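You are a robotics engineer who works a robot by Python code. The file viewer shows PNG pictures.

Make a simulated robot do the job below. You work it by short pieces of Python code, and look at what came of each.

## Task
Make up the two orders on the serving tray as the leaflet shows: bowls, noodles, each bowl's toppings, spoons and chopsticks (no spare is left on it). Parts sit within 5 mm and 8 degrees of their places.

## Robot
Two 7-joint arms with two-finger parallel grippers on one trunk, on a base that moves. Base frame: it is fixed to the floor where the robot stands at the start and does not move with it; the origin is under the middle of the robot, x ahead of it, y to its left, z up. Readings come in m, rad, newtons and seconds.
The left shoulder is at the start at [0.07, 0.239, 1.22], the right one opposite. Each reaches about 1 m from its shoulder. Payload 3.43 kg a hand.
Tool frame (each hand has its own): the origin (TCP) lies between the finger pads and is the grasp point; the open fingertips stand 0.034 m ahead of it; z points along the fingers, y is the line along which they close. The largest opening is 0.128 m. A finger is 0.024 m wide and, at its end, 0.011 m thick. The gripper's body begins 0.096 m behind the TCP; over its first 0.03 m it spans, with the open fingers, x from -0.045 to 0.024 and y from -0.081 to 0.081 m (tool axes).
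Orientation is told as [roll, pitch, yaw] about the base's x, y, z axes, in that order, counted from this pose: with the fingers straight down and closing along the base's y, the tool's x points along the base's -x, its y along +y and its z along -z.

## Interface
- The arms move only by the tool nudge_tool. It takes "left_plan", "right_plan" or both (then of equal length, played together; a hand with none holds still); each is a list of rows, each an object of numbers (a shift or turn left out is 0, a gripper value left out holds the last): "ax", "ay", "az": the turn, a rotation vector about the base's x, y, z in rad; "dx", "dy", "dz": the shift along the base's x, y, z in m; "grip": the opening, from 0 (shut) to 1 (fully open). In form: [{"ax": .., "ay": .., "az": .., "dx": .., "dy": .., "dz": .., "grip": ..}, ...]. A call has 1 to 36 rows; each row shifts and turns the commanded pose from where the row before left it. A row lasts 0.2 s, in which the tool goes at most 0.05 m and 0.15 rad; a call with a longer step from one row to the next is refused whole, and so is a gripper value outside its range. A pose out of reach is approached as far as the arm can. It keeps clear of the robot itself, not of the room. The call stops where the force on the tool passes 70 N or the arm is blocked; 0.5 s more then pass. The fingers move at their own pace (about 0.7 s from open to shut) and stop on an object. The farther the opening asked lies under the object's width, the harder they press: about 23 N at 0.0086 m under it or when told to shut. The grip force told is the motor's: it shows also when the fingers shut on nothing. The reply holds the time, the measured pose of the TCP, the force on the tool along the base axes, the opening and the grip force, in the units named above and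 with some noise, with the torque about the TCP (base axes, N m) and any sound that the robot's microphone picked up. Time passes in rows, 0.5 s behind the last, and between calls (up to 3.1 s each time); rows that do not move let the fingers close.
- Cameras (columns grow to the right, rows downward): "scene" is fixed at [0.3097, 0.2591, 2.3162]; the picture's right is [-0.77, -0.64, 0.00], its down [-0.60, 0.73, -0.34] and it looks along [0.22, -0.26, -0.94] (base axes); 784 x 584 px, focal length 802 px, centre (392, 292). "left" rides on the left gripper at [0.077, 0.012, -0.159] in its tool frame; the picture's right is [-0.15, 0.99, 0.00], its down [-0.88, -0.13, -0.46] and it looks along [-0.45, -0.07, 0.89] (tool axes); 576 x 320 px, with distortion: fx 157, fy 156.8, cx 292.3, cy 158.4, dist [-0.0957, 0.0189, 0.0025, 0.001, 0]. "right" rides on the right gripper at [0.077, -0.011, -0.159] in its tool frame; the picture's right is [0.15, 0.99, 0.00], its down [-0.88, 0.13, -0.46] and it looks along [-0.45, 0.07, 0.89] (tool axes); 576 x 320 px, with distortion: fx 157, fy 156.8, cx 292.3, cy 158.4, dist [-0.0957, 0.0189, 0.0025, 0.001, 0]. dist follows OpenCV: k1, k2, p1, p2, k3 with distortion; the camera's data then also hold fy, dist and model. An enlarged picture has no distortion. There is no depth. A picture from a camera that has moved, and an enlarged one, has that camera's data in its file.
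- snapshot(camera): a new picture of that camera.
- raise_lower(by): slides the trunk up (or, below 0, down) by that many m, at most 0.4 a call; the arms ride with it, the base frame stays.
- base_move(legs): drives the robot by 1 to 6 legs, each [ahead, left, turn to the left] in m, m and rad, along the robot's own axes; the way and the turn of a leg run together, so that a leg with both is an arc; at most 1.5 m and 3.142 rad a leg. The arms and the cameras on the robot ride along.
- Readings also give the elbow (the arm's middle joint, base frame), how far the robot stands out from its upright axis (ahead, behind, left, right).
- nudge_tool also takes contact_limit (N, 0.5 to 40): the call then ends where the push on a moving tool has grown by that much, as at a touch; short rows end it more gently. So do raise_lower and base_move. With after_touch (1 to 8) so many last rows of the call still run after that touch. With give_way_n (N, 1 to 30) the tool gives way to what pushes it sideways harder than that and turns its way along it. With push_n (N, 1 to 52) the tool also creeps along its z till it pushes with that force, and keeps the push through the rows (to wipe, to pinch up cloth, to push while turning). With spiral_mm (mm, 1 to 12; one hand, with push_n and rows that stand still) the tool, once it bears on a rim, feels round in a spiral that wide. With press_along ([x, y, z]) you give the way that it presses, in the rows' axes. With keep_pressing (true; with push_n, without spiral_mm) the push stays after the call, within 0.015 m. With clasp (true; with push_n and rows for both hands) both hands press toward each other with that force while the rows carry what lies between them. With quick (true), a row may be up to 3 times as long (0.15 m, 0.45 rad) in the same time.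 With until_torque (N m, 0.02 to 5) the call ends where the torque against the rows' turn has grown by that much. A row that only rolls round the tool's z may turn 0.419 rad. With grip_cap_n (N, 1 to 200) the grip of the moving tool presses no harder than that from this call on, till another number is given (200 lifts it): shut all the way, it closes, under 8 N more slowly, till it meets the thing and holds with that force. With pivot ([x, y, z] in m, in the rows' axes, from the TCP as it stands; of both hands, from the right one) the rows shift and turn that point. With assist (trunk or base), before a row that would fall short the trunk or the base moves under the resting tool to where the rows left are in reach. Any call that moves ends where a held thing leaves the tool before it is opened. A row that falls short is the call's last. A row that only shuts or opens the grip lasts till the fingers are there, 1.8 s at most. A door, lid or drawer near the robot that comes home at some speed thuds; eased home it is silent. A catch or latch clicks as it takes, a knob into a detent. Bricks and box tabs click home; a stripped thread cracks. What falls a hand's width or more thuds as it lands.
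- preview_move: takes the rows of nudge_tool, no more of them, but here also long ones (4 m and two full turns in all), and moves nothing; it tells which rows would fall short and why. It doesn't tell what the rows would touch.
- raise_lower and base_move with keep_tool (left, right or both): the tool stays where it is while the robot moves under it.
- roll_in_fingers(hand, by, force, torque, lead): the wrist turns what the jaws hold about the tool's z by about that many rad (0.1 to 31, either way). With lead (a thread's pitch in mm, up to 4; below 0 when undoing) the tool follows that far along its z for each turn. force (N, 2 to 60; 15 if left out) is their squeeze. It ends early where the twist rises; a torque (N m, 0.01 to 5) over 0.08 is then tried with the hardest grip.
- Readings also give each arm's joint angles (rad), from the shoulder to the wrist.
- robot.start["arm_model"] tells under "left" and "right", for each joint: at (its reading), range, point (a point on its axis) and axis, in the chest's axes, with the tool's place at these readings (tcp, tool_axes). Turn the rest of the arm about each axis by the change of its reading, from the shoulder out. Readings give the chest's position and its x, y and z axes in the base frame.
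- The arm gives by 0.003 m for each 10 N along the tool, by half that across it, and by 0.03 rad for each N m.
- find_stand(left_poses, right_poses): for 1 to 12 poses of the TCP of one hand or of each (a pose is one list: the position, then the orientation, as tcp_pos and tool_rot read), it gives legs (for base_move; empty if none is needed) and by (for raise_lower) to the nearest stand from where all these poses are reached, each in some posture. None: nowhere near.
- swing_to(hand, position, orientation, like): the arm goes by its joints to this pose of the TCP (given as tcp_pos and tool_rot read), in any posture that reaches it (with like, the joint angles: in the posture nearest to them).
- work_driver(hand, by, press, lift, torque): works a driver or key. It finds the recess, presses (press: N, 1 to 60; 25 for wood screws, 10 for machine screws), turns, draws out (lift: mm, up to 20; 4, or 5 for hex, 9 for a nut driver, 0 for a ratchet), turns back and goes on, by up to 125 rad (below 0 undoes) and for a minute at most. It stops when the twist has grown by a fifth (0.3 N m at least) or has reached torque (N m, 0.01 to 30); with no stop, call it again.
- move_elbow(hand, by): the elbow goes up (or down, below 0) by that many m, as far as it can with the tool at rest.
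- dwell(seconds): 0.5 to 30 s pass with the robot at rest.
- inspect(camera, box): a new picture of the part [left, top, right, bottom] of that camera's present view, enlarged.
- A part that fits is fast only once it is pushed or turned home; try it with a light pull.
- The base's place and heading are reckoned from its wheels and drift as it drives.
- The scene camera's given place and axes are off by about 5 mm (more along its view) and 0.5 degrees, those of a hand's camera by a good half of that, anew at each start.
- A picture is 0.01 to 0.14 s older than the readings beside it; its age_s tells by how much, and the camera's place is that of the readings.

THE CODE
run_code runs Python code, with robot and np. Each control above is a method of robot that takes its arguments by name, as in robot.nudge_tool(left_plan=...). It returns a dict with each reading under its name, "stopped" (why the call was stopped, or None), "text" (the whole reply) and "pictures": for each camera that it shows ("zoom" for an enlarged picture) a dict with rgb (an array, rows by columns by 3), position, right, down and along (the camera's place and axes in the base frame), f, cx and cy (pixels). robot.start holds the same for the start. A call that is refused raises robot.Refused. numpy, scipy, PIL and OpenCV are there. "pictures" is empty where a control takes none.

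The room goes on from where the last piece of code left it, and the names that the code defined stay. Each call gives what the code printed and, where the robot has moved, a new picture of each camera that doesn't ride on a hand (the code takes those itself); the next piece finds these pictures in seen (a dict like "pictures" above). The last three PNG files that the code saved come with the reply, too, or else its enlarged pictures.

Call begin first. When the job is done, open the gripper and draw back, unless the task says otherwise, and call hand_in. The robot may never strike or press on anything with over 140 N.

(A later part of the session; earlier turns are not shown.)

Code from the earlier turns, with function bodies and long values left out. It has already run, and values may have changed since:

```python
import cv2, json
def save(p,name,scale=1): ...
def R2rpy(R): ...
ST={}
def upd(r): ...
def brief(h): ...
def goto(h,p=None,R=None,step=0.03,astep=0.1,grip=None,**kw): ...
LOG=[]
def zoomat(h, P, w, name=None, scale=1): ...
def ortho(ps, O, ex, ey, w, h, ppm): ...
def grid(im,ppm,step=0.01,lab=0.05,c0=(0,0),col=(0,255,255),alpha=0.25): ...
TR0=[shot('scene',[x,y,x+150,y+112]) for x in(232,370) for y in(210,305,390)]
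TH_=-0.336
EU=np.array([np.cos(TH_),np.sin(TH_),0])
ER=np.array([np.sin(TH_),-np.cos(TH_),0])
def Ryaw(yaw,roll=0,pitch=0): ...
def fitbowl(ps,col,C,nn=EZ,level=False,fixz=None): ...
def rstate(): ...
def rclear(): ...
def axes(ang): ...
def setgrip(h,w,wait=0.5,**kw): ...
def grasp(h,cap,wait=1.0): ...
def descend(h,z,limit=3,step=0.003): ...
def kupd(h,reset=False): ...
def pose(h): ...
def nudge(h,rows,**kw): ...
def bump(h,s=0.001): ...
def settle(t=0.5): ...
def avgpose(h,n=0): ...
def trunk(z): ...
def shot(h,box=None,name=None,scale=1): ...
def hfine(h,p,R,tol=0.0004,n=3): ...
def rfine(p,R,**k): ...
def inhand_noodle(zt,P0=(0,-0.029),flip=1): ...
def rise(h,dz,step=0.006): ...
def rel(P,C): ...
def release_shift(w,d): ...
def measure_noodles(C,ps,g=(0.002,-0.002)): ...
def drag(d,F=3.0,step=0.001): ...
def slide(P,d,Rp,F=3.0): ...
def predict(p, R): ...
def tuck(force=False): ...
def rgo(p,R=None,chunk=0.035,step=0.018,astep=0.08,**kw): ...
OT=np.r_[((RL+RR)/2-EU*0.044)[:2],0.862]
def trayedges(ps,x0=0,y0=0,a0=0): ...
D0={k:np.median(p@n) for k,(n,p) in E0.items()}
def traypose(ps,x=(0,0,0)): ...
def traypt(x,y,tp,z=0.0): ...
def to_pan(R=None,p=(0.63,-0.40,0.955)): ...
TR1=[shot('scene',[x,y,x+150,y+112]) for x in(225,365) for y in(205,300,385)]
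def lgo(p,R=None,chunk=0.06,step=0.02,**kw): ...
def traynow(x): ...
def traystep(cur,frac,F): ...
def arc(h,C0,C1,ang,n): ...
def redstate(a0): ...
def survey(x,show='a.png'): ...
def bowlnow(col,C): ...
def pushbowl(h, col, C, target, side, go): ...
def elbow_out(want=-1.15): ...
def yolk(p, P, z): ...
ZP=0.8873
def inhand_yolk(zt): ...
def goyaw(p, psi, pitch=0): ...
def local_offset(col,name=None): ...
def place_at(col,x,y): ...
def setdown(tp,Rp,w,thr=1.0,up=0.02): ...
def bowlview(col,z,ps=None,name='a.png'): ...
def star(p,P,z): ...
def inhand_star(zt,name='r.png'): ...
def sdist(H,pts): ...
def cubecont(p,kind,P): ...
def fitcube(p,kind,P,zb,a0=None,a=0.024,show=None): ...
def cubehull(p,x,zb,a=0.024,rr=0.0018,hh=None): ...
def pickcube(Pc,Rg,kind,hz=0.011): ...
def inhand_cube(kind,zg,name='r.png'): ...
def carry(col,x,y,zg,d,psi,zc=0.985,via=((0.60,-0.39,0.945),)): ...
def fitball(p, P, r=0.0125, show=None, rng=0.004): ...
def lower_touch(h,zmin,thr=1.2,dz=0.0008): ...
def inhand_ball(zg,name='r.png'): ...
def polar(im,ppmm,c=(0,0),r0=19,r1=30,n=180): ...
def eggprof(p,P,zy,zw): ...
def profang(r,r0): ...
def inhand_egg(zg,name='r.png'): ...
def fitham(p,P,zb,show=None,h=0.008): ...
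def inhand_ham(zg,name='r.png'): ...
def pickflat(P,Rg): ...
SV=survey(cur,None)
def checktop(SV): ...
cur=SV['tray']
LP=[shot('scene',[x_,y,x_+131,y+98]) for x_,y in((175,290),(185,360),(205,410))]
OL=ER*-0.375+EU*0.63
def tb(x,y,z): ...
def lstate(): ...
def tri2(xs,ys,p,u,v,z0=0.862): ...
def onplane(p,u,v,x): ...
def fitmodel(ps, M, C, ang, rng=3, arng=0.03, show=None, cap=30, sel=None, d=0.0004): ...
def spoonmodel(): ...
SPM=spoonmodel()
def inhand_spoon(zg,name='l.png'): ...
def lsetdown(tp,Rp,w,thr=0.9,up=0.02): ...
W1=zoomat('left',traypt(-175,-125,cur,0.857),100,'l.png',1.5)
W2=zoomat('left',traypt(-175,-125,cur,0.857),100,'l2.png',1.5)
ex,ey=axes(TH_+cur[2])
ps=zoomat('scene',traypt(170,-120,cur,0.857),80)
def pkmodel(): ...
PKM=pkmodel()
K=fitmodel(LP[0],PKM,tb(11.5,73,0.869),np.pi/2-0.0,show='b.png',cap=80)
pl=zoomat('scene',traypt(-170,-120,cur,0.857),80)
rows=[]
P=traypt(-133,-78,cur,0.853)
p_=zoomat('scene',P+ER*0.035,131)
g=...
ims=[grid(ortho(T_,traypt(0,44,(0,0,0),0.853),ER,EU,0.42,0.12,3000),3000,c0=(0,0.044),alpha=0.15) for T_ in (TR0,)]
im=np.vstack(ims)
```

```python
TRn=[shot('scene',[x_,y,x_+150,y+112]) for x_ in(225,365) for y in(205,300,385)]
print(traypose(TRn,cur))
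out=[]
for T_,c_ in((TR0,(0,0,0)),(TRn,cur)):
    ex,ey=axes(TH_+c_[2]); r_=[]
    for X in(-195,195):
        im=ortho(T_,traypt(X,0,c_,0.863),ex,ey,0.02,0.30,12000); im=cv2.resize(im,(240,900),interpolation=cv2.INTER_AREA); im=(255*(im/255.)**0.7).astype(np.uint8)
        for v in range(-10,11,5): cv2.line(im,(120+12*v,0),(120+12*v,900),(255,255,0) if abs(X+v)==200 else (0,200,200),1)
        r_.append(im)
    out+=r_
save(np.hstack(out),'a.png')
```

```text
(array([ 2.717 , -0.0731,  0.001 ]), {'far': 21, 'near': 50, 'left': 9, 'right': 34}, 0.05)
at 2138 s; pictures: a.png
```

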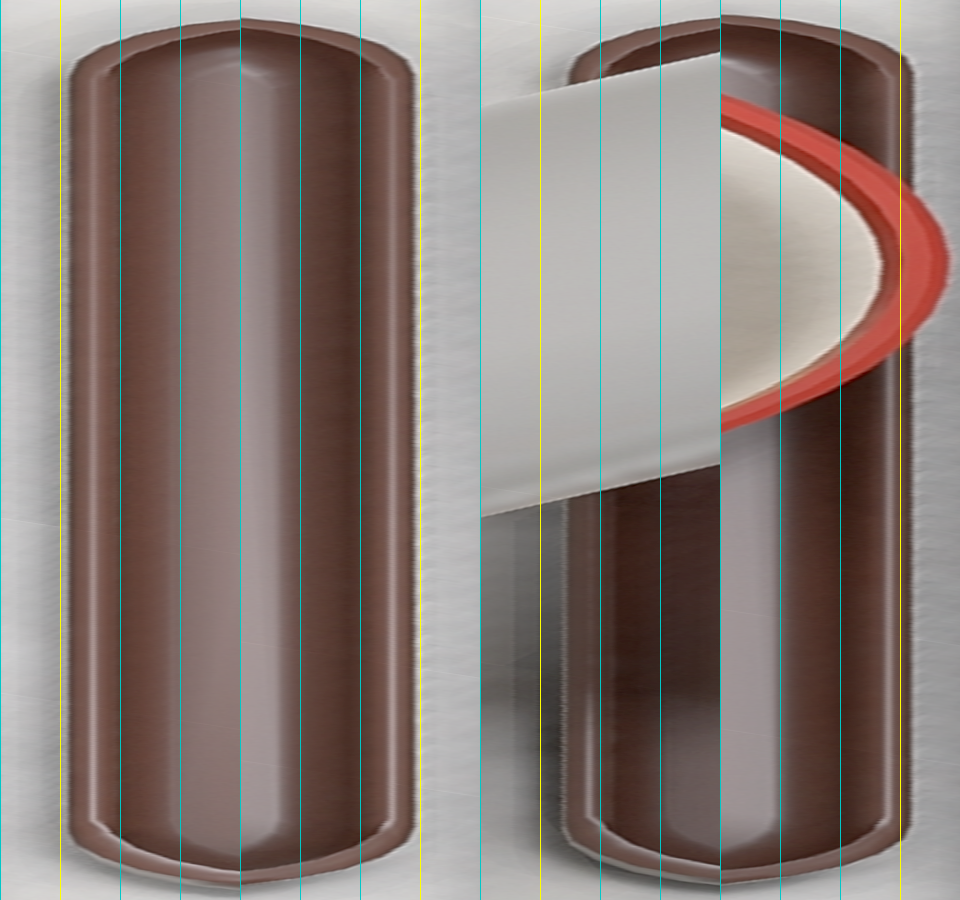

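```python
old=dict(SV)
Rg=Ryaw(TH_+0.009)
lgo(tb(0,20,0.975),Ryaw(TH_-0.5),chunk=0.04); lgo(tb(-60,40,0.975),Rg,chunk=0.04); lstate()
TRn=[shot('scene',[x_,y,x_+150,y+112]) for x_ in(225,365) for y in(205,300,385)]
for T_,nm in((TRn,'now'),([p for p in LOG if p['cam']=='scene' and p['box'] is not None and p['box'][2]-p['box'][0]==150 and p['box'][0] in(225,365) and p['box'][1] in (205,300,385)][-18:-12],'last survey')):
    E=trayedges(T_,*cur); Rm=np.array([[np.cos(cur[2]),-np.sin(cur[2])],[np.sin(cur[2]),np.cos(cur[2])]])
    print(nm,[p['id'] for p in T_],{k:(len(p),np.round(np.percentile(((p-cur[:2])@Rm)@n-D0[k],[10,50,90]),2).tolist()) for k,(n,p) in E.items() if len(p)})
for col,X in(('blue',-98),('red',98)):
    C=traypt(X,44,cur,0.916); p=zoomat('scene',C,150); f=fitbowl([p],col,C,level=True,fixz=0.916); print(col,'moved',rel(f[0],old[col]),f[2:])
```

```text
left q [ 1.506  0.264 -2.073  0.859  1.88  -1.141  0.218] sw 0.47 wall 0.092 trunk 1.3887 pos [0.7759 0.1893 0.9749]
now [677, 678, 679, 680, 681, 682] {'far': (23, [0.9, 0.95, 0.95]), 'near': (50, [0.03, 0.13, 0.22]), 'left': (34, [-0.22, 0.15, 0.44]), 'right': (34, [1.35, 1.4, 1.45])}
last survey [634, 635, 636, 637, 638, 639] {'far': (23, [0.9, 0.95, 0.95]), 'near': (50, [-0.03, 0.05, 0.13]), 'left': (34, [-0.13, 0.15, 0.3]), 'right': (34, [1.3, 1.35, 1.44])}
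blue moved [ 0. -0.] (array([182]), np.float64(0.201))
red moved [ 0.  -0.1] (array([152]), np.float64(0.104))
at 2145 s; pictures: scene, 4113_zoom.png, 4114_zoom.png, 4115_zoom.png
```

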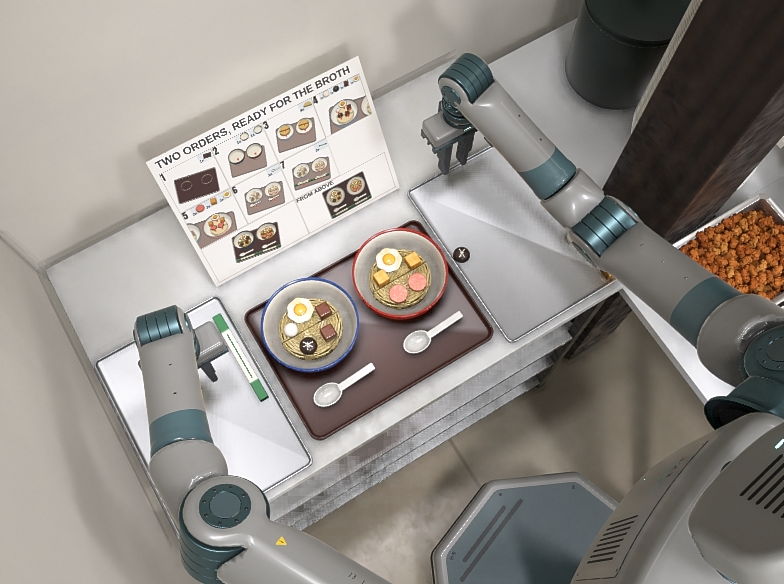

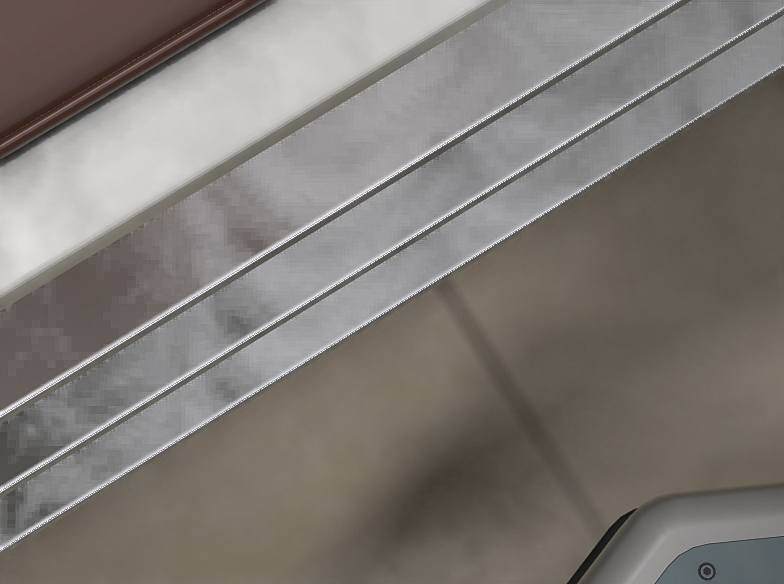

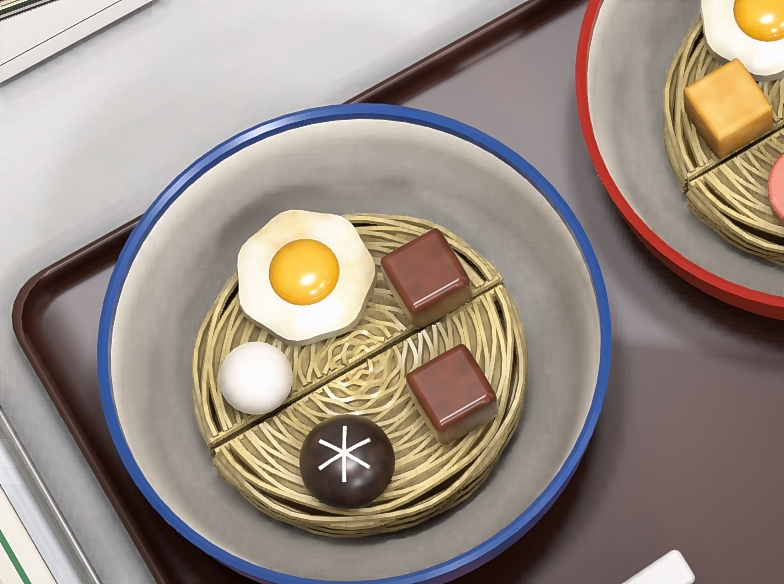

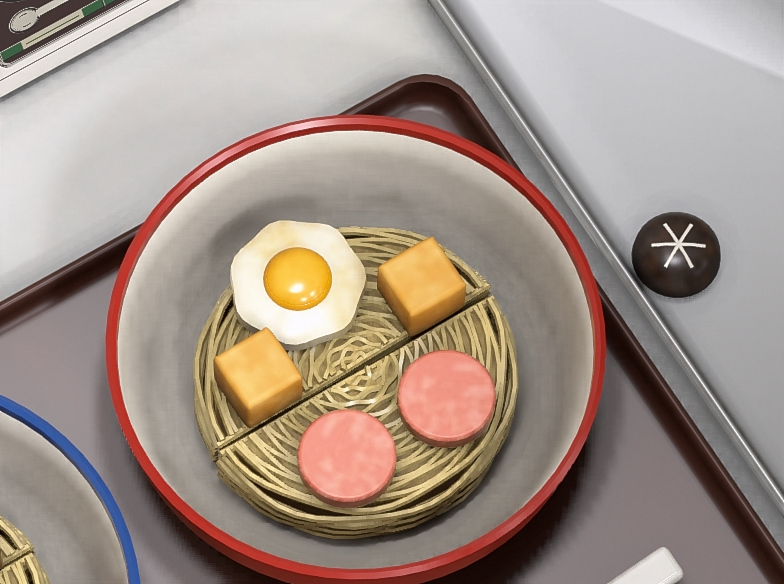

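```python
cur=np.array([2.73,0.98,0.0014]); ex,ey=axes(TH_+cur[2])
SPX={}
for nm,X in(('L',-132.6),('R',63.4)):
    P=traypt(X,-78,cur,0.853); p_=zoomat('scene',P+ER*0.035,131); g=fitmodel(p_,SPM,P,0.0,rng=4); SPX[nm]=(g,P); print(nm,rel(g[0],P),g[1:])
Rp=Ryaw(TH_-np.pi/2+cur[2])
lgo(tb(20,-30,0.975),Ryaw(TH_-0.5),chunk=0.04); lstate()
lgo(traypt(-130,-95,cur,0.975),Rp,chunk=0.04); lstate()
g,P=SPX['R']; G=g[0]+ER*0.0445
lgo(np.r_[G[:2],0.975]-EU*0.012,Rp); lstate()
lgo(np.r_[G[:2],0.93],Rp,step=0.008); hfine('left',np.r_[G[:2],0.918],Rp)
p=shot('left',[190,60,400,177]); f=fitmodel(p,SPM,g[0],0.0,show='l.png',sel=np.r_[0:72,72:80,88:96]); print(rel(f[0],g[0]),f[1:],ST['left_opening'])
```

```text
L [-1.4 -0.8] (0.0025, 29.8)
R [-2.6 -0.4] (0.0024, 29.6)
   left q [ 1.595  0.351 -2.126  1.36   1.716 -1.037  0.131] sw 0.48 wall 0.06 trunk 1.3876 pos [0.6829 0.1372 0.9753]
   left q [ 1.604  0.297 -2.122  1.648  1.557 -1.025 -0.559] sw 0.45 wall 0.077 trunk 1.3905 pos [0.5894 0.0631 0.9751]
   left q [ 1.539 -0.155 -2.039  1.442  1.595 -1.103 -0.311] sw 0.37 wall 0.263 trunk 1.3921 pos [ 0.5191 -0.1605  0.976 ]
  err mm [-0.1  0.2 -0.1] rad [-0.001  0.001 -0.001]
[ 0.1 -0.8] (0.0013, 28.0) 0.0197
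at 2161 s; pictures: scene, l.png
```

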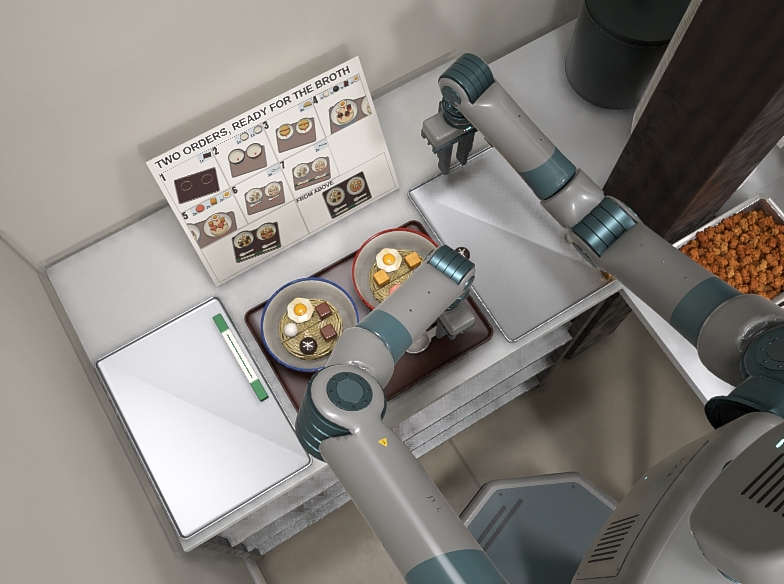

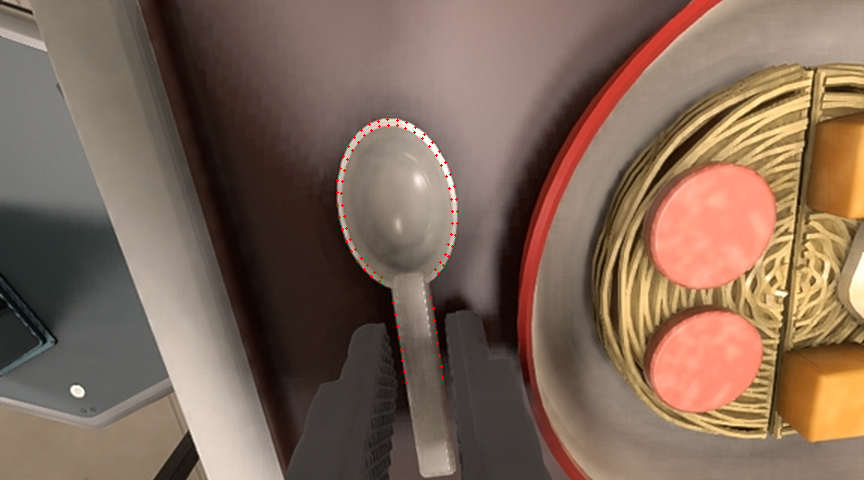

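```python
G=G-EU*0.0006
descend('left',ZP+0.005,2.5,0.003); hfine('left',np.r_[G[:2],ZP+0.0048],Rp,n=2)
grasp('left',8); t0,_=pose('left'); wg=ST['left_opening']
rise('left',0.003,0.0015)
lsetdown(t0+ER*0.0026+EU*0.0005-[0,0,0.0003],Rp,wg+0.006,up=0.03)
rise('left',0.02,0.005); t,R=pose('left'); lgo(t-EU*0.02+[0,0,0.03],R)
lgo(traypt(-100,-95,cur,0.975),R); 
upd(robot.move_elbow(hand='left',by=0.03)); bump('left'); lstate()
lgo(tb(20,-10,0.975),Ryaw(TH_-0.6),chunk=0.04); lstate()
P=SPX['R'][1]; p_=zoomat('scene',P+ER*0.035,131); g=fitmodel(p_,SPM,P,0.0,rng=4); print('R',rel(g[0],P),g[1:])
upd(robot.raise_lower(by=float(1.368-ST['chest position'][2]))); kupd('left',True); kupd('right',True); rstate()
Rg=Ryaw(TH_+0.009)
setgrip('left',0.025)
lgo(np.r_[K[0][:2],0.95],Rg,chunk=0.04); lstate(); lgo(np.r_[K[0][:2],0.92],Rg,step=0.008); hfine('left',np.r_[K[0][:2],0.915],Rg); lstate()
p=shot('left',[190,65,400,182]); f=fitmodel(p,PKM,K[0],K[1],show='l.png',cap=80); print(rel(f[0],K[0]),f[1:])
```

```text
err mm [ 0.2 -0.2  0.2] rad [-0.     0.    -0.001]
  grip 0.0134 7.2 [-0.4, 0.3, 0.3]
  err mm [ 0.   0.1 -0.1] rad [-0.001 -0.001 -0.   ]
   z 0.8931 F 1.0 (0.3)   z 0.8927 F 0.3   z 0.8920 F 0.4   z 0.8914 F 0.5   z 0.8909 F 3.0 (3.6)
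   left q [ 1.672  0.202 -2.211  1.653  1.621 -0.944 -0.499] sw 0.55 wall 0.114 trunk 1.385 pos [0.5803 0.034  0.9747]
   left q [ 1.595  0.307 -2.131  1.264  1.782 -1.052 -0.051] sw 0.49 wall 0.076 trunk 1.3814 pos [0.7026 0.1307 0.975 ]
R [0.2 0.5] (0.0008, 29.6)
   q [ 0.773  0.384 -0.113  1.216  0.389 -1.963  0.302] swivel -1.21 {'post': 0.12, 'counter': 0.117, 'cont': 0.296, 'table': 0.01, 'bin': 0.29}
   left q [ 1.459  0.096 -2.058  0.689  1.895 -1.164  0.23 ] sw 0.45 wall 0.162 trunk 1.3738 pos [0.7846 0.1107 0.95  ]
  err mm [ 0.3 -0.1 -0.1] rad [ 0.001  0.    -0.001]
   left q [ 1.419  0.059 -2.124  0.613  1.96  -1.126  0.183] sw 0.51 wall 0.173 trunk 1.3695 pos [0.7835 0.1112 0.9151]
[0.8 0.7] (1.5775, 64.0)
at 2214 s; pictures: scene, l.png
```

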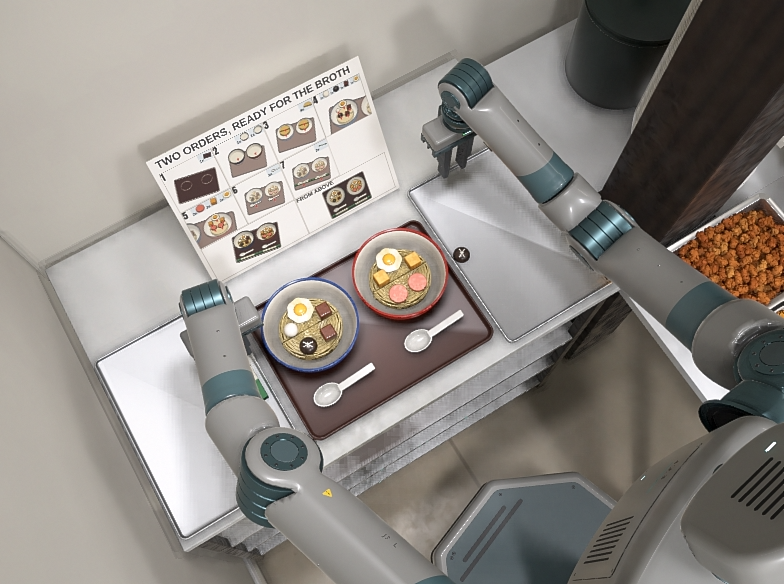

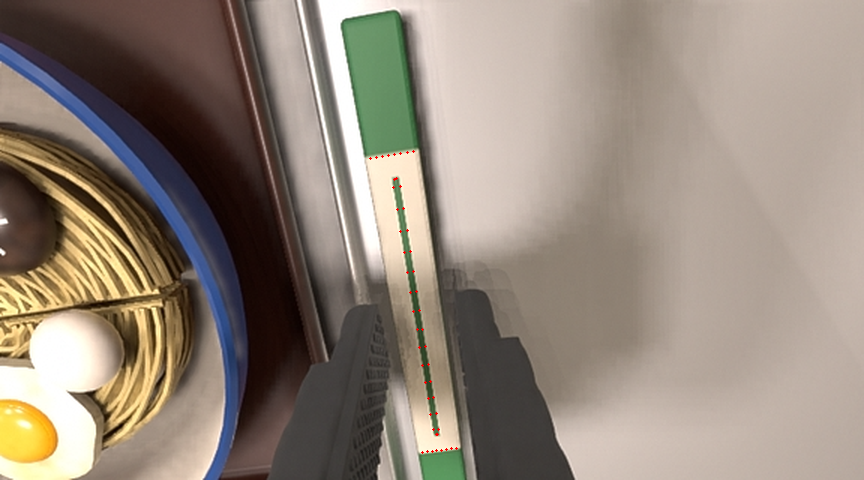

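```python
G=(K[0]+f[0])/2
hfine('left',np.r_[G[:2],0.909],Rg,n=2); descend('left',0.8985,2.0,0.0015); hfine('left',np.r_[G[:2],0.8974],Rg,n=2); settle(1.5); brief('left')
grasp('left',8); zg=pose('left')[0][2]; wg=ST['left_opening']
rise('left',0.006,0.002); rise('left',0.016,0.004); settle(0.5); brief('left'); lstate()
def inhand_pk(zt,name='l.png'):
    p=shot('left',[190,65,400,182]); t,R=p['tcp'],p['R']; yaw=R2rpy(R)[2]-TH_; P=t+R@[0,0,zt]
    f=fitmodel(p,PKM,P,np.pi/2+yaw,show=name,cap=80,arng=0.02); d=R.T@(f[0]-t); a=f[1]-np.pi/2-yaw; print('in hand',np.round(d*1000,1),round(a,4),f[2]); return d,a
ih=inhand_pk(zg-0.869)
zoomat('scene',tb(10,20,0.87),90,'a.png')
```

```text
err mm [ 0.  -0.1  0.1] rad [-0.    -0.001  0.003]
  err mm [-0.1  0.2  0.1] rad [-0.    -0.002 -0.001]
left t 2218.2 pos [0.7841 0.1106 0.8974] rot [-0.001  0.004 -0.323] F [0.4, 0.1, 0.7] T [0.04, -0.02, 0.02] open 0.0245 gf 0.1 
   elbow [0.4882, 0.2171, 1.2679] q [1.368, 0.021, -2.105, 0.503, 1.958, -1.138, 0.127] stop None
  grip 0.0175 5.8 [0.2, 0.3, 2.5]
left t 2223.1 pos [0.7846 0.1113 0.9183] rot [ 0.002 -0.003 -0.324] F [0.9, 0.4, -0.5] T [0.01, -0.01, 0.0] open 0.0175 gf 6.2 
   elbow [0.4904, 0.2379, 1.2882] q [1.422, 0.063, -2.1, 0.62, 1.934, -1.136, 0.194] stop None
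   left q [ 1.422  0.063 -2.1    0.62   1.934 -1.136  0.194] sw 0.48 wall 0.174 trunk 1.3695 pos [0.7846 0.1111 0.9187]
in hand [ 0.7  0.  28.3] -0.0015 61.1
at 2223 s; pictures: scene, l.png, a.png
```

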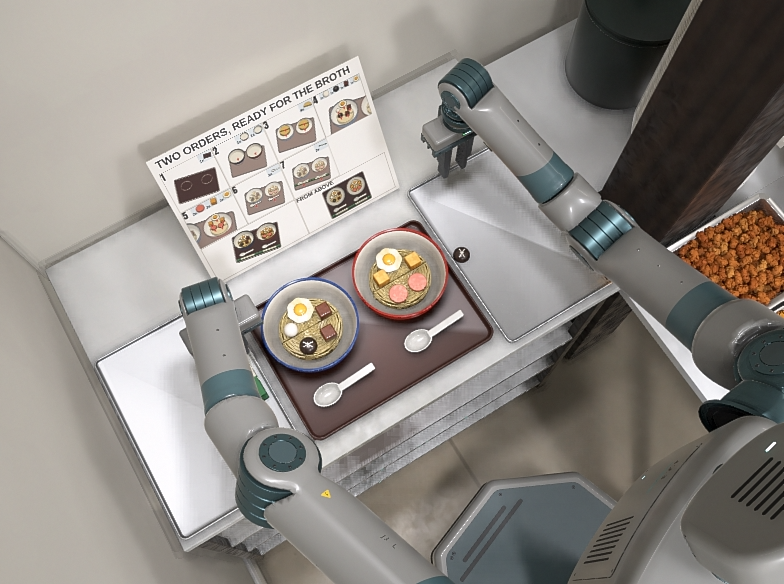

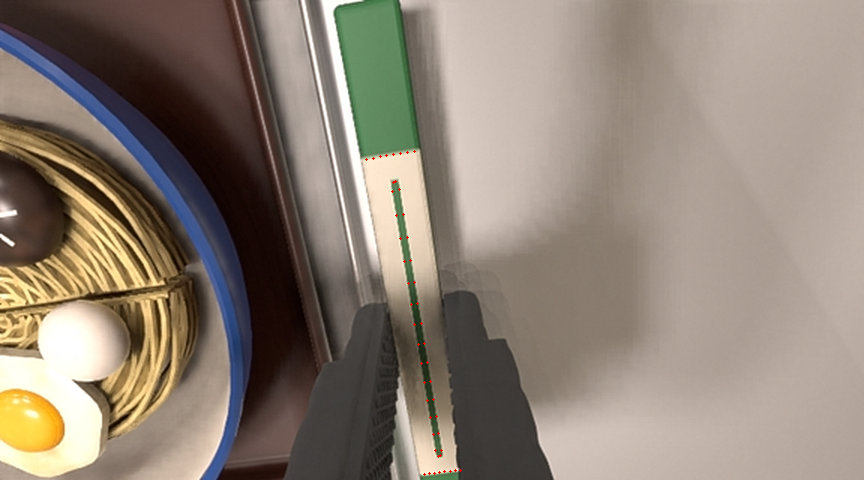

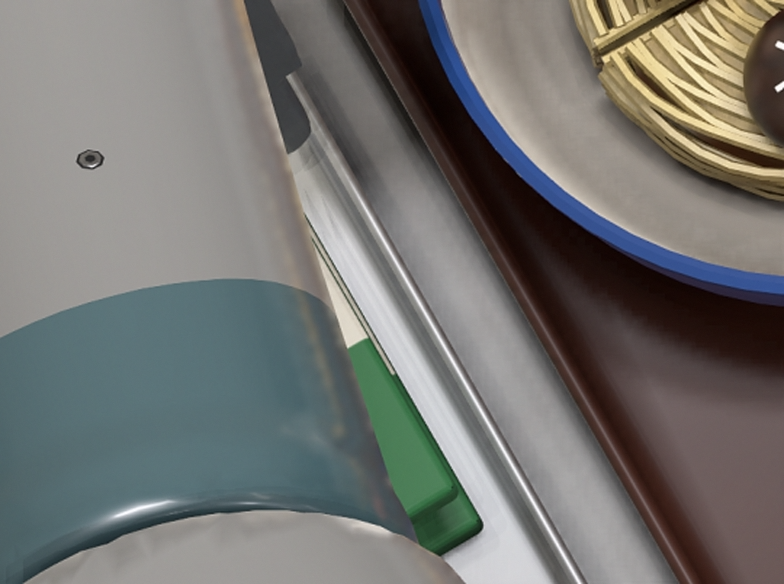

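```python
def carry_pk(X,ih,zt):
    R=pose('left')[1]; t=pose('left')[0]
    lgo(np.r_[t[:2],0.975]-EU*0.015,R,step=0.012)
    lgo(tb(10,-20,0.98),R,chunk=0.04); lstate()
    upd(robot.move_elbow(hand='left',by=0.03)); bump('left')
    lgo(tb(50,-80,0.98),R,chunk=0.03); lstate()
    Rp=Ryaw(TH_-np.pi/2+cur[2]-ih[1]*0.7)
    lgo(tb(90,-110,0.98),Rp,chunk=0.03); lstate()
    tp=traypt(X,-116.5,cur)-Rp@np.r_[ih[0][:2],0]; tp[2]=0.853+0.008+zt
    lgo(np.r_[tp[:2],0.98],Rp); lstate()
    lgo(tp+[0,0,0.03],Rp,step=0.008); hfine('left',tp+[0,0,0.016],Rp); brief('left')
    return tp,Rp
zt=zg-0.869
tp,Rp=carry_pk(96,ih,zt); ih2=inhand_pk(zt)
ps=zoomat('scene',traypt(160,-116,cur,0.865),80,'a.png')
pw=shot('left',[140,30,440,197],'l2.png',1.5)
```

```text
left q [ 1.665  0.333 -2.189  1.335  1.815 -1.025  0.581] sw 0.55 wall 0.068 trunk 1.3659 pos [0.6967 0.1435 0.98  ]
   left q [ 1.709  0.365 -2.227  1.607  1.691 -0.963  0.84 ] sw 0.56 wall 0.053 trunk 1.3706 pos [0.6267 0.126  0.98  ]
   left q [ 1.677  0.375 -2.138  1.733  1.59  -1.037 -0.578] sw 0.47 wall 0.052 trunk 1.3643 pos [0.5853 0.0977 0.9809]
   left q [ 1.604 -0.12  -2.037  1.576  1.604 -1.1   -0.227] sw 0.40 wall 0.248 trunk 1.3711 pos [ 0.4957 -0.1449  0.9805]
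  err mm [-0.1 -0.3  0.1] rad [-0.    -0.     0.001]
left t 2246.9 pos [ 0.4966 -0.1438  0.9051] rot [-0.002  0.    -1.905] F [0.5, -0.1, 0.5] T [0.01, 0.0, 0.01] open 0.0175 gf 6.5 
   elbow [0.4849, 0.1475, 1.3186] q [1.471, -0.147, -2.114, 1.475, 1.506, -1.035, -0.237] stop None
in hand [ 0.8  0.  28.3] -0.0012 58.9
at 2247 s; pictures: scene, l.png, a.png, l2.png
```

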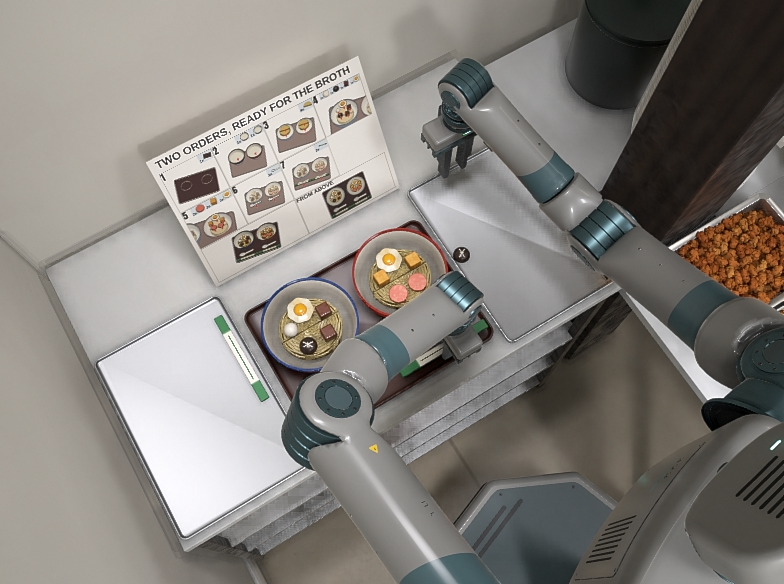

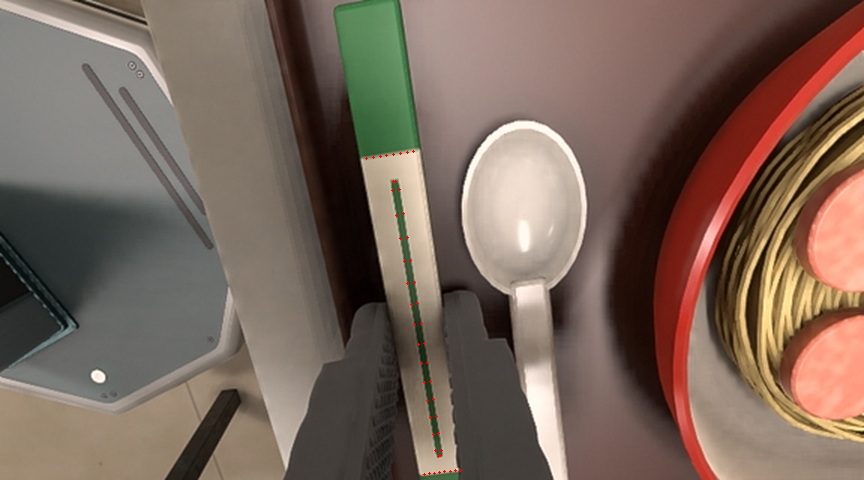

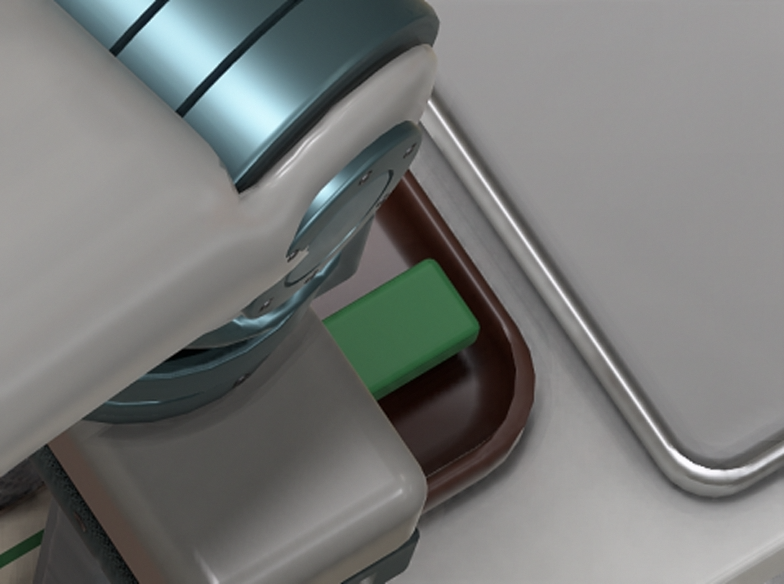

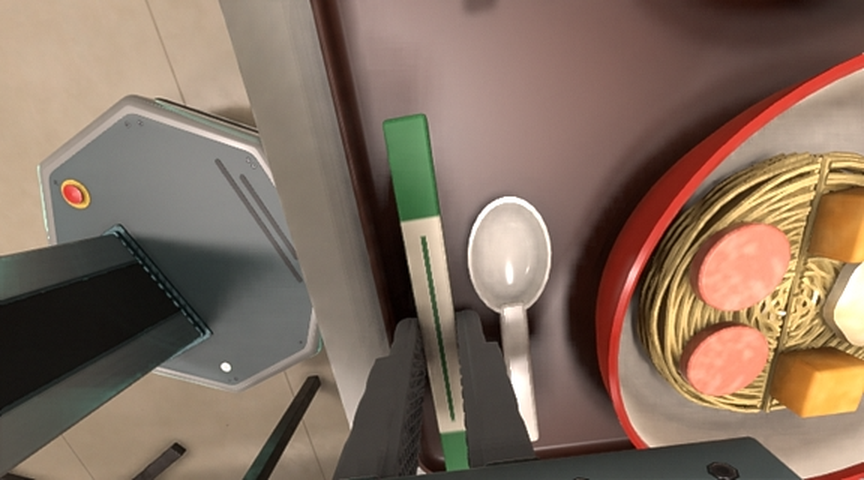

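```python
p=LOG[-3]; P=SPX['R'][1]; f=fitmodel(p,SPM,P,0.0,sel=np.r_[0:72,72:78,88:96]); print('spoon by hand cam',rel(f[0],P),f[1:])
zt_=pose('left')[0][2]-zt
pl=zoomat('scene',traypt(15,-116,cur,0.865),80)
a=grid(ortho(ps,traypt(180,-120,cur,zt_-0.0005),ex,ey,0.05,0.05,10000),10000,c0=(0.18,-0.12),lab=0.01,alpha=0.2)
b=grid(ortho(pl,traypt(20,-120,cur,zt_-0.0005),ex,ey,0.06,0.05,10000),10000,c0=(0.02,-0.12),lab=0.01,alpha=0.2)
save(np.hstack([b,a]),'a.png')
```

```text
spoon by hand cam [0.6 0.4] (-0.0046, 27.2)
at 2247 s; pictures: a.png
```

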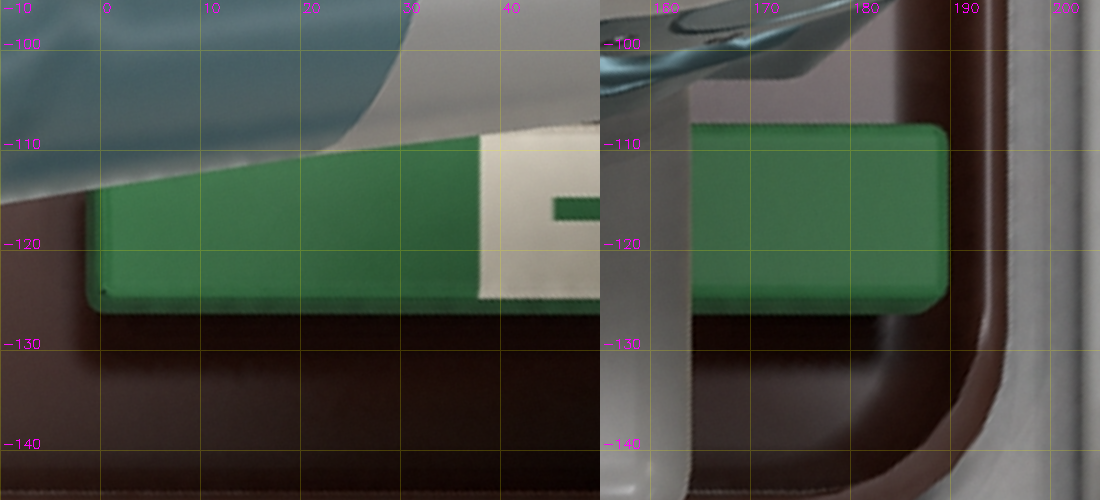

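```python
tp2=tp+ex*0.001-ey*0.0004
goto('left',tp2+[0,0,0.005],Rp,step=0.002)
lsetdown(tp2,Rp,wg+0.0052,thr=0.9,up=0.018); brief('left')
P=traypt(96,-116.5,cur,0.861); p=shot('left',[190,65,400,182]); f=fitmodel(p,PKM,P,0.0,show='l.png',cap=80); print(rel(f[0],P),f[1:])
print(fitmodel(p,SPM,SPX['R'][1],0.0,sel=np.r_[0:72,72:78,88:96])[0]-SPX['R'][1])
```

```text
err mm [-0.1  0.1 -0.1] rad [ 0. -0.  0.]
   z 0.8909 F -0.4   z 0.8902 F -1.1   z 0.8897 F -1.1   z 0.8891 F -0.6   z 0.8886 F -0.5   z 0.8881 F 0.0   z 0.8878 F 0.8
left t 2269.4 pos [ 0.4967 -0.1458  0.9065] rot [-0.002  0.    -1.905] F [-0.2, 0.1, -0.7] T [0.0, 0.0, 0.01] open 0.0227 gf 0.1 
   elbow [0.4861, 0.1474, 1.322] q [1.478, -0.152, -2.117, 1.475, 1.517, -1.031, -0.237] stop None
[1.2 0.6] (0.0008, 64.6)
[ 0.0001 -0.0013  0.    ]
at 2269 s; pictures: scene, l.png
```

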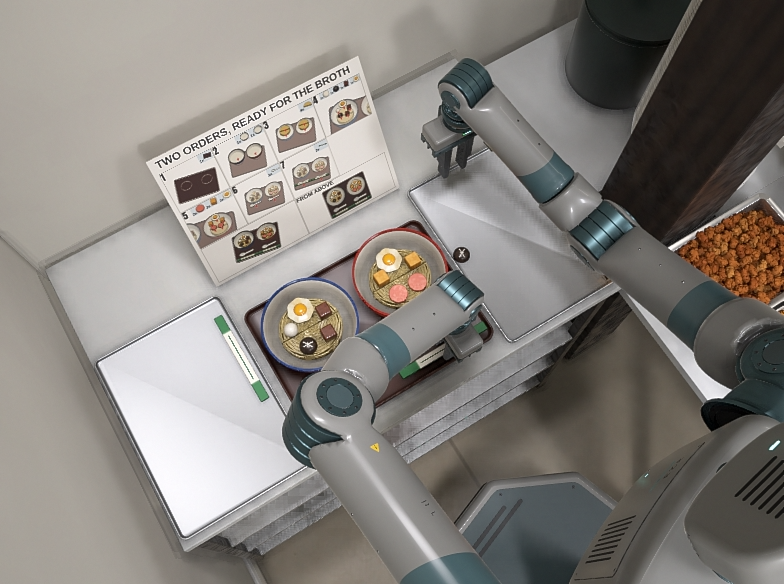

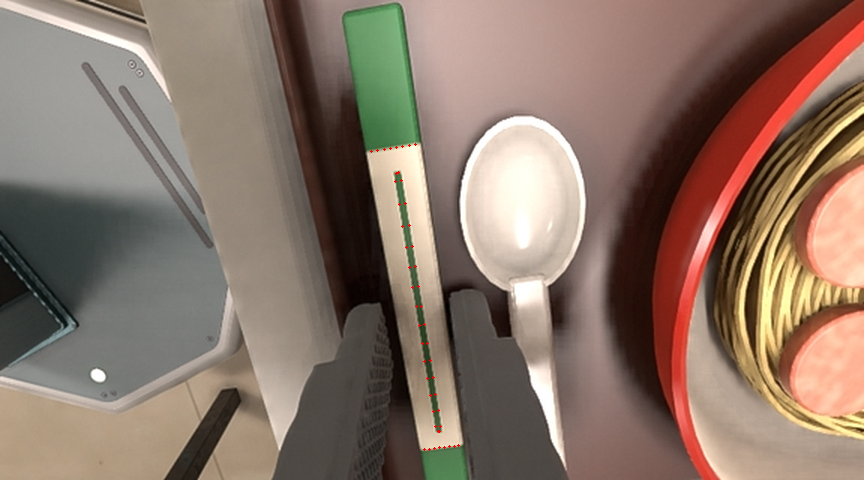

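```python
def pushpk(tc,Rp,dy,dx=0.003):
    # tc: the TCP's place when centred on the packet; dy: how far to push it toward the near wall
    t,_=pose('left'); s=np.r_[tc[:2],0]+ex*dx-ey*0.0136
    goto('left',s+[0,0,max(t[2],0.907)],Rp,step=0.005); setgrip('left',0.050,0.8); w=ST['left_opening']; s=s-ey*(w-0.05)/2
    hfine('left',s+[0,0,0.903],Rp,n=2); descend('left',0.8905,2.0,0.002); hfine('left',s+[0,0,0.8900],Rp,n=2)
    D=0.0025+dy; n=int(np.ceil(D/0.0006)); d=-ey*D/n
    nudge('left',[dict(dx=d[0],dy=d[1])]*n,contact_limit=2.5); settle(0.5); print('pushed to',rel(pose('left')[0],s),ST['left_ft_force'])
    d=ey*0.001; nudge('left',[dict(dx=d[0],dy=d[1])]*2); rise('left',0.02,0.003)
pushpk(tp2,Rp,0.0037)
P=traypt(96,-120,cur,0.861); p=shot('left',[190,65,400,182]); f=fitmodel(p,PKM,P,0.0,show='l.png',cap=80); print(rel(f[0],P),f[1:])
```

```text
err mm [-0.1  0.2 -0.1] rad [-0.001  0.002 -0.001]
  err mm [-0.1  0.1 -0.3] rad [ 0.001 -0.    -0.   ]
pushed to [-0. -6.] [0.0, -0.3, -0.5]
[ 0.7 -0.1] (0.0022, 64.6)
at 2281 s; pictures: scene, l.png
```

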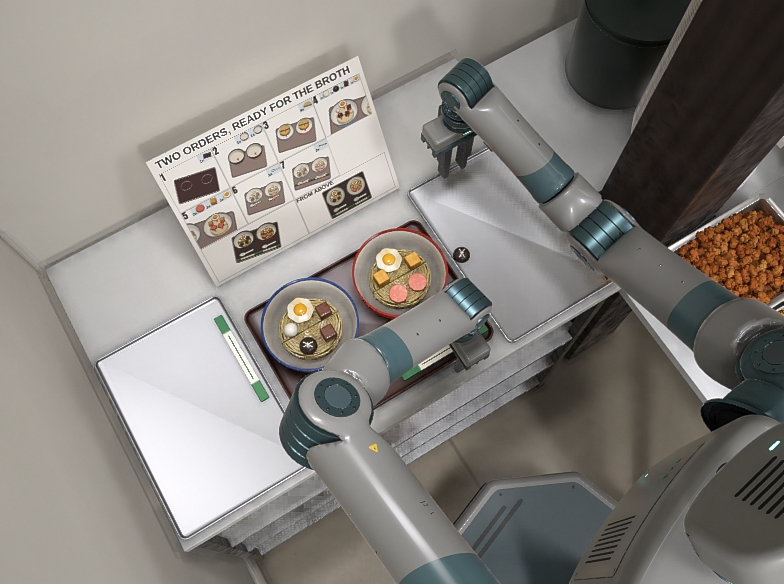

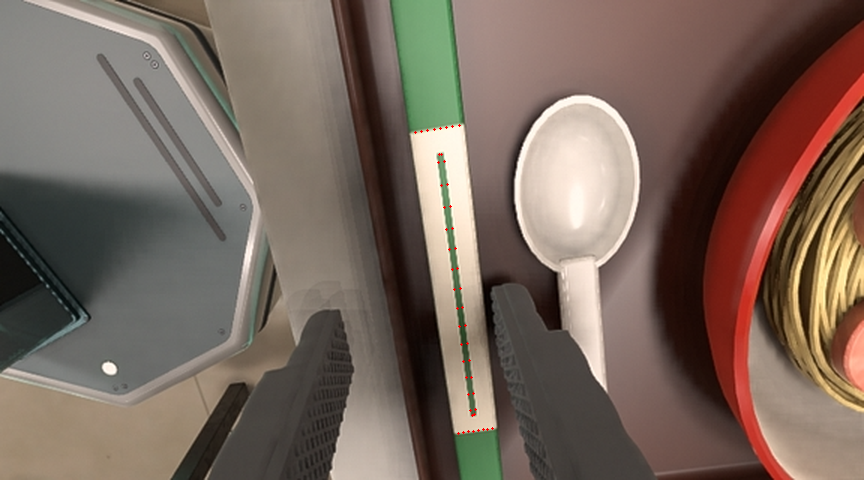

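```python
pk=zoomat('scene',tb(11.7,73,0.861),131); K2=fitmodel(pk,PKM,tb(11.7,73.4,0.861),np.pi/2+0.005,cap=80,rng=4); print(rel(K2[0],OL),K2)
save(np.rot90(grid(ortho(pk,tb(15,73,0.861),ER,EU,0.07,0.21,5500),5500,c0=(0.015,0.073),alpha=0.15)).copy(),'a.png')
rise('left',0.02,0.005); t,R=pose('left'); lgo(t+[0,0,0.04]+EU*0.01,R)
setgrip('left',0.0,0.3)
lgo(traypt(-100,-95,cur,0.975),R); 
upd(robot.move_elbow(hand='left',by=0.03)); bump('left'); lstate()
lgo(tb(20,-10,0.975),Ryaw(TH_-0.6),chunk=0.04); lstate()
P=traypt(96,-120,cur,0.861); p_=zoomat('scene',P,140); g=fitmodel(p_,PKM,P,0.0,cap=80,show='b.png'); print('right packet',rel(g[0],P),g[1:])
Rg=Ryaw(TH_+K2[1]-np.pi/2)
lgo(np.r_[K2[0][:2],0.95],Rg,chunk=0.04); lgo(np.r_[K2[0][:2],0.91],Rg,step=0.008); hfine('left',np.r_[K2[0][:2],0.902]-ER*0.001,Rg); lstate(); brief('left')
p=shot('left',[190,65,400,182],'l.png',1.5)
```

```text
[12.4 72.6] (array([0.7828, 0.1106, 0.861 ]), 1.5779, 76.8)
Traceback (most recent call last):
  File "code180", line 4, in <module>
    setgrip('left',0.0,0.3)
    ~~~~~~~^^^^^^^^^^^^^^^^
  File "code63", line 6, in setgrip
    nudge(h,[dict(grip=float(np.clip(w/0.128,0,1)))],**kw); settle(wait)
                                                            ~~~~~~^^^^^^
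  File "code68", line 27, in settle
    r=upd(robot.dwell(seconds=t))
          ~~~~~~~~~~~^^^^^^^^^^^
Refused: 0.3 is not a number from 0.5 to 30
at 2287 s; pictures: scene, a.png
```

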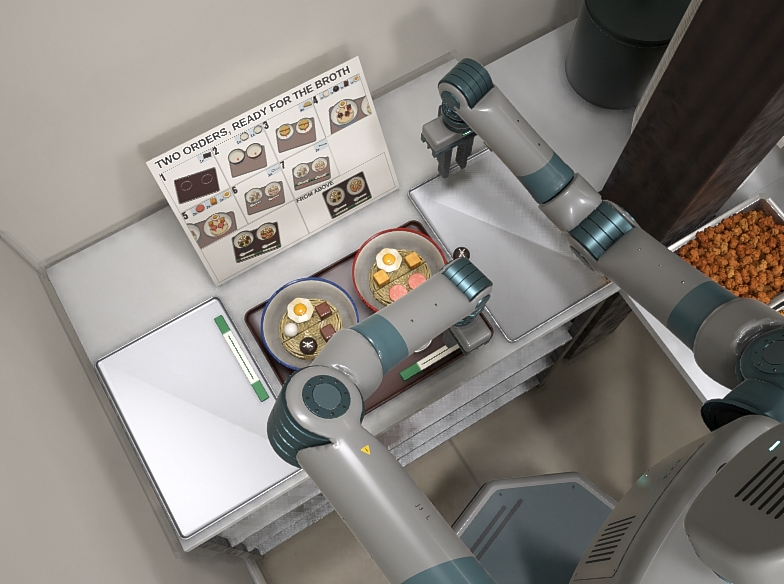

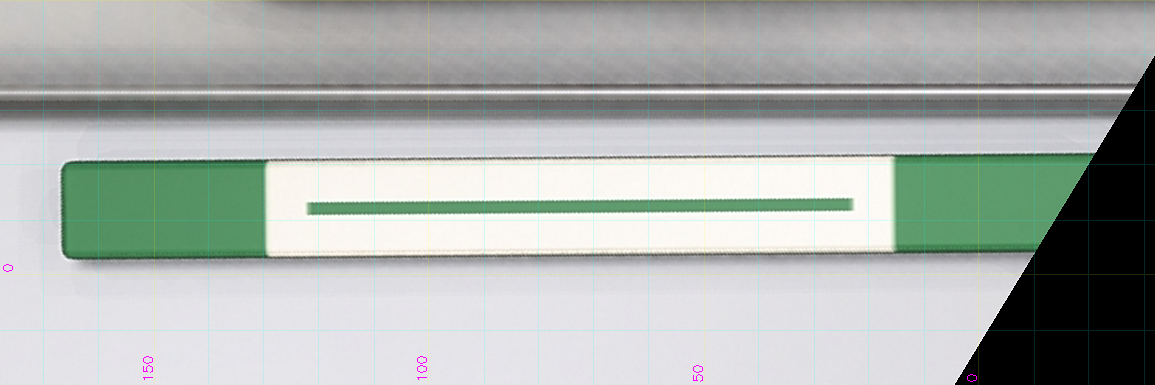

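```python
settle(0.5); R=pose('left')[1]
lgo(traypt(-100,-95,cur,0.975),R); 
upd(robot.move_elbow(hand='left',by=0.03)); bump('left'); lstate()
lgo(tb(20,-10,0.975),Ryaw(TH_-0.6),chunk=0.04); lstate()
P=traypt(96,-120,cur,0.861); p_=zoomat('scene',P,140); g=fitmodel(p_,PKM,P,0.0,cap=80,show='b.png'); print('right packet',rel(g[0],P),g[1:])
Rg=Ryaw(TH_+K2[1]-np.pi/2)
lgo(np.r_[K2[0][:2],0.95],Rg,chunk=0.04); lgo(np.r_[K2[0][:2],0.91],Rg,step=0.008); hfine('left',np.r_[K2[0][:2],0.902]-ER*0.0005,Rg); lstate(); brief('left')
p=shot('left',[190,65,400,182],'l.png',1.5)
```

```text
left q [ 1.707  0.206 -2.213  1.662  1.672 -0.949 -0.527] sw 0.57 wall 0.112 trunk 1.3673 pos [0.5819 0.0353 0.9745]
   left q [ 1.642  0.305 -2.171  1.288  1.822 -1.033 -0.044] sw 0.54 wall 0.077 trunk 1.3657 pos [0.7029 0.1309 0.975 ]
right packet [-0.   0.5] (0.0038, 75.7)
  err mm [ 0.1 -0.1 -0.1] rad [ 0.001 -0.    -0.001]
   left q [ 1.386  0.047 -2.105  0.565  1.944 -1.124  0.159] sw 0.49 wall 0.183 trunk 1.3709 pos [0.7829 0.1112 0.9021]
left t 2306.1 pos [0.7823 0.1125 0.9021] rot [ 0.     0.    -0.326] F [0.5, 0.4, 0.5] T [0.0, 0.01, -0.01] open 0.0002 gf 0.0 
   elbow [0.4875, 0.2286, 1.2745] q [1.386, 0.047, -2.105, 0.565, 1.944, -1.124, 0.159] stop None
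at 2306 s; pictures: scene, b.png, l.png
```

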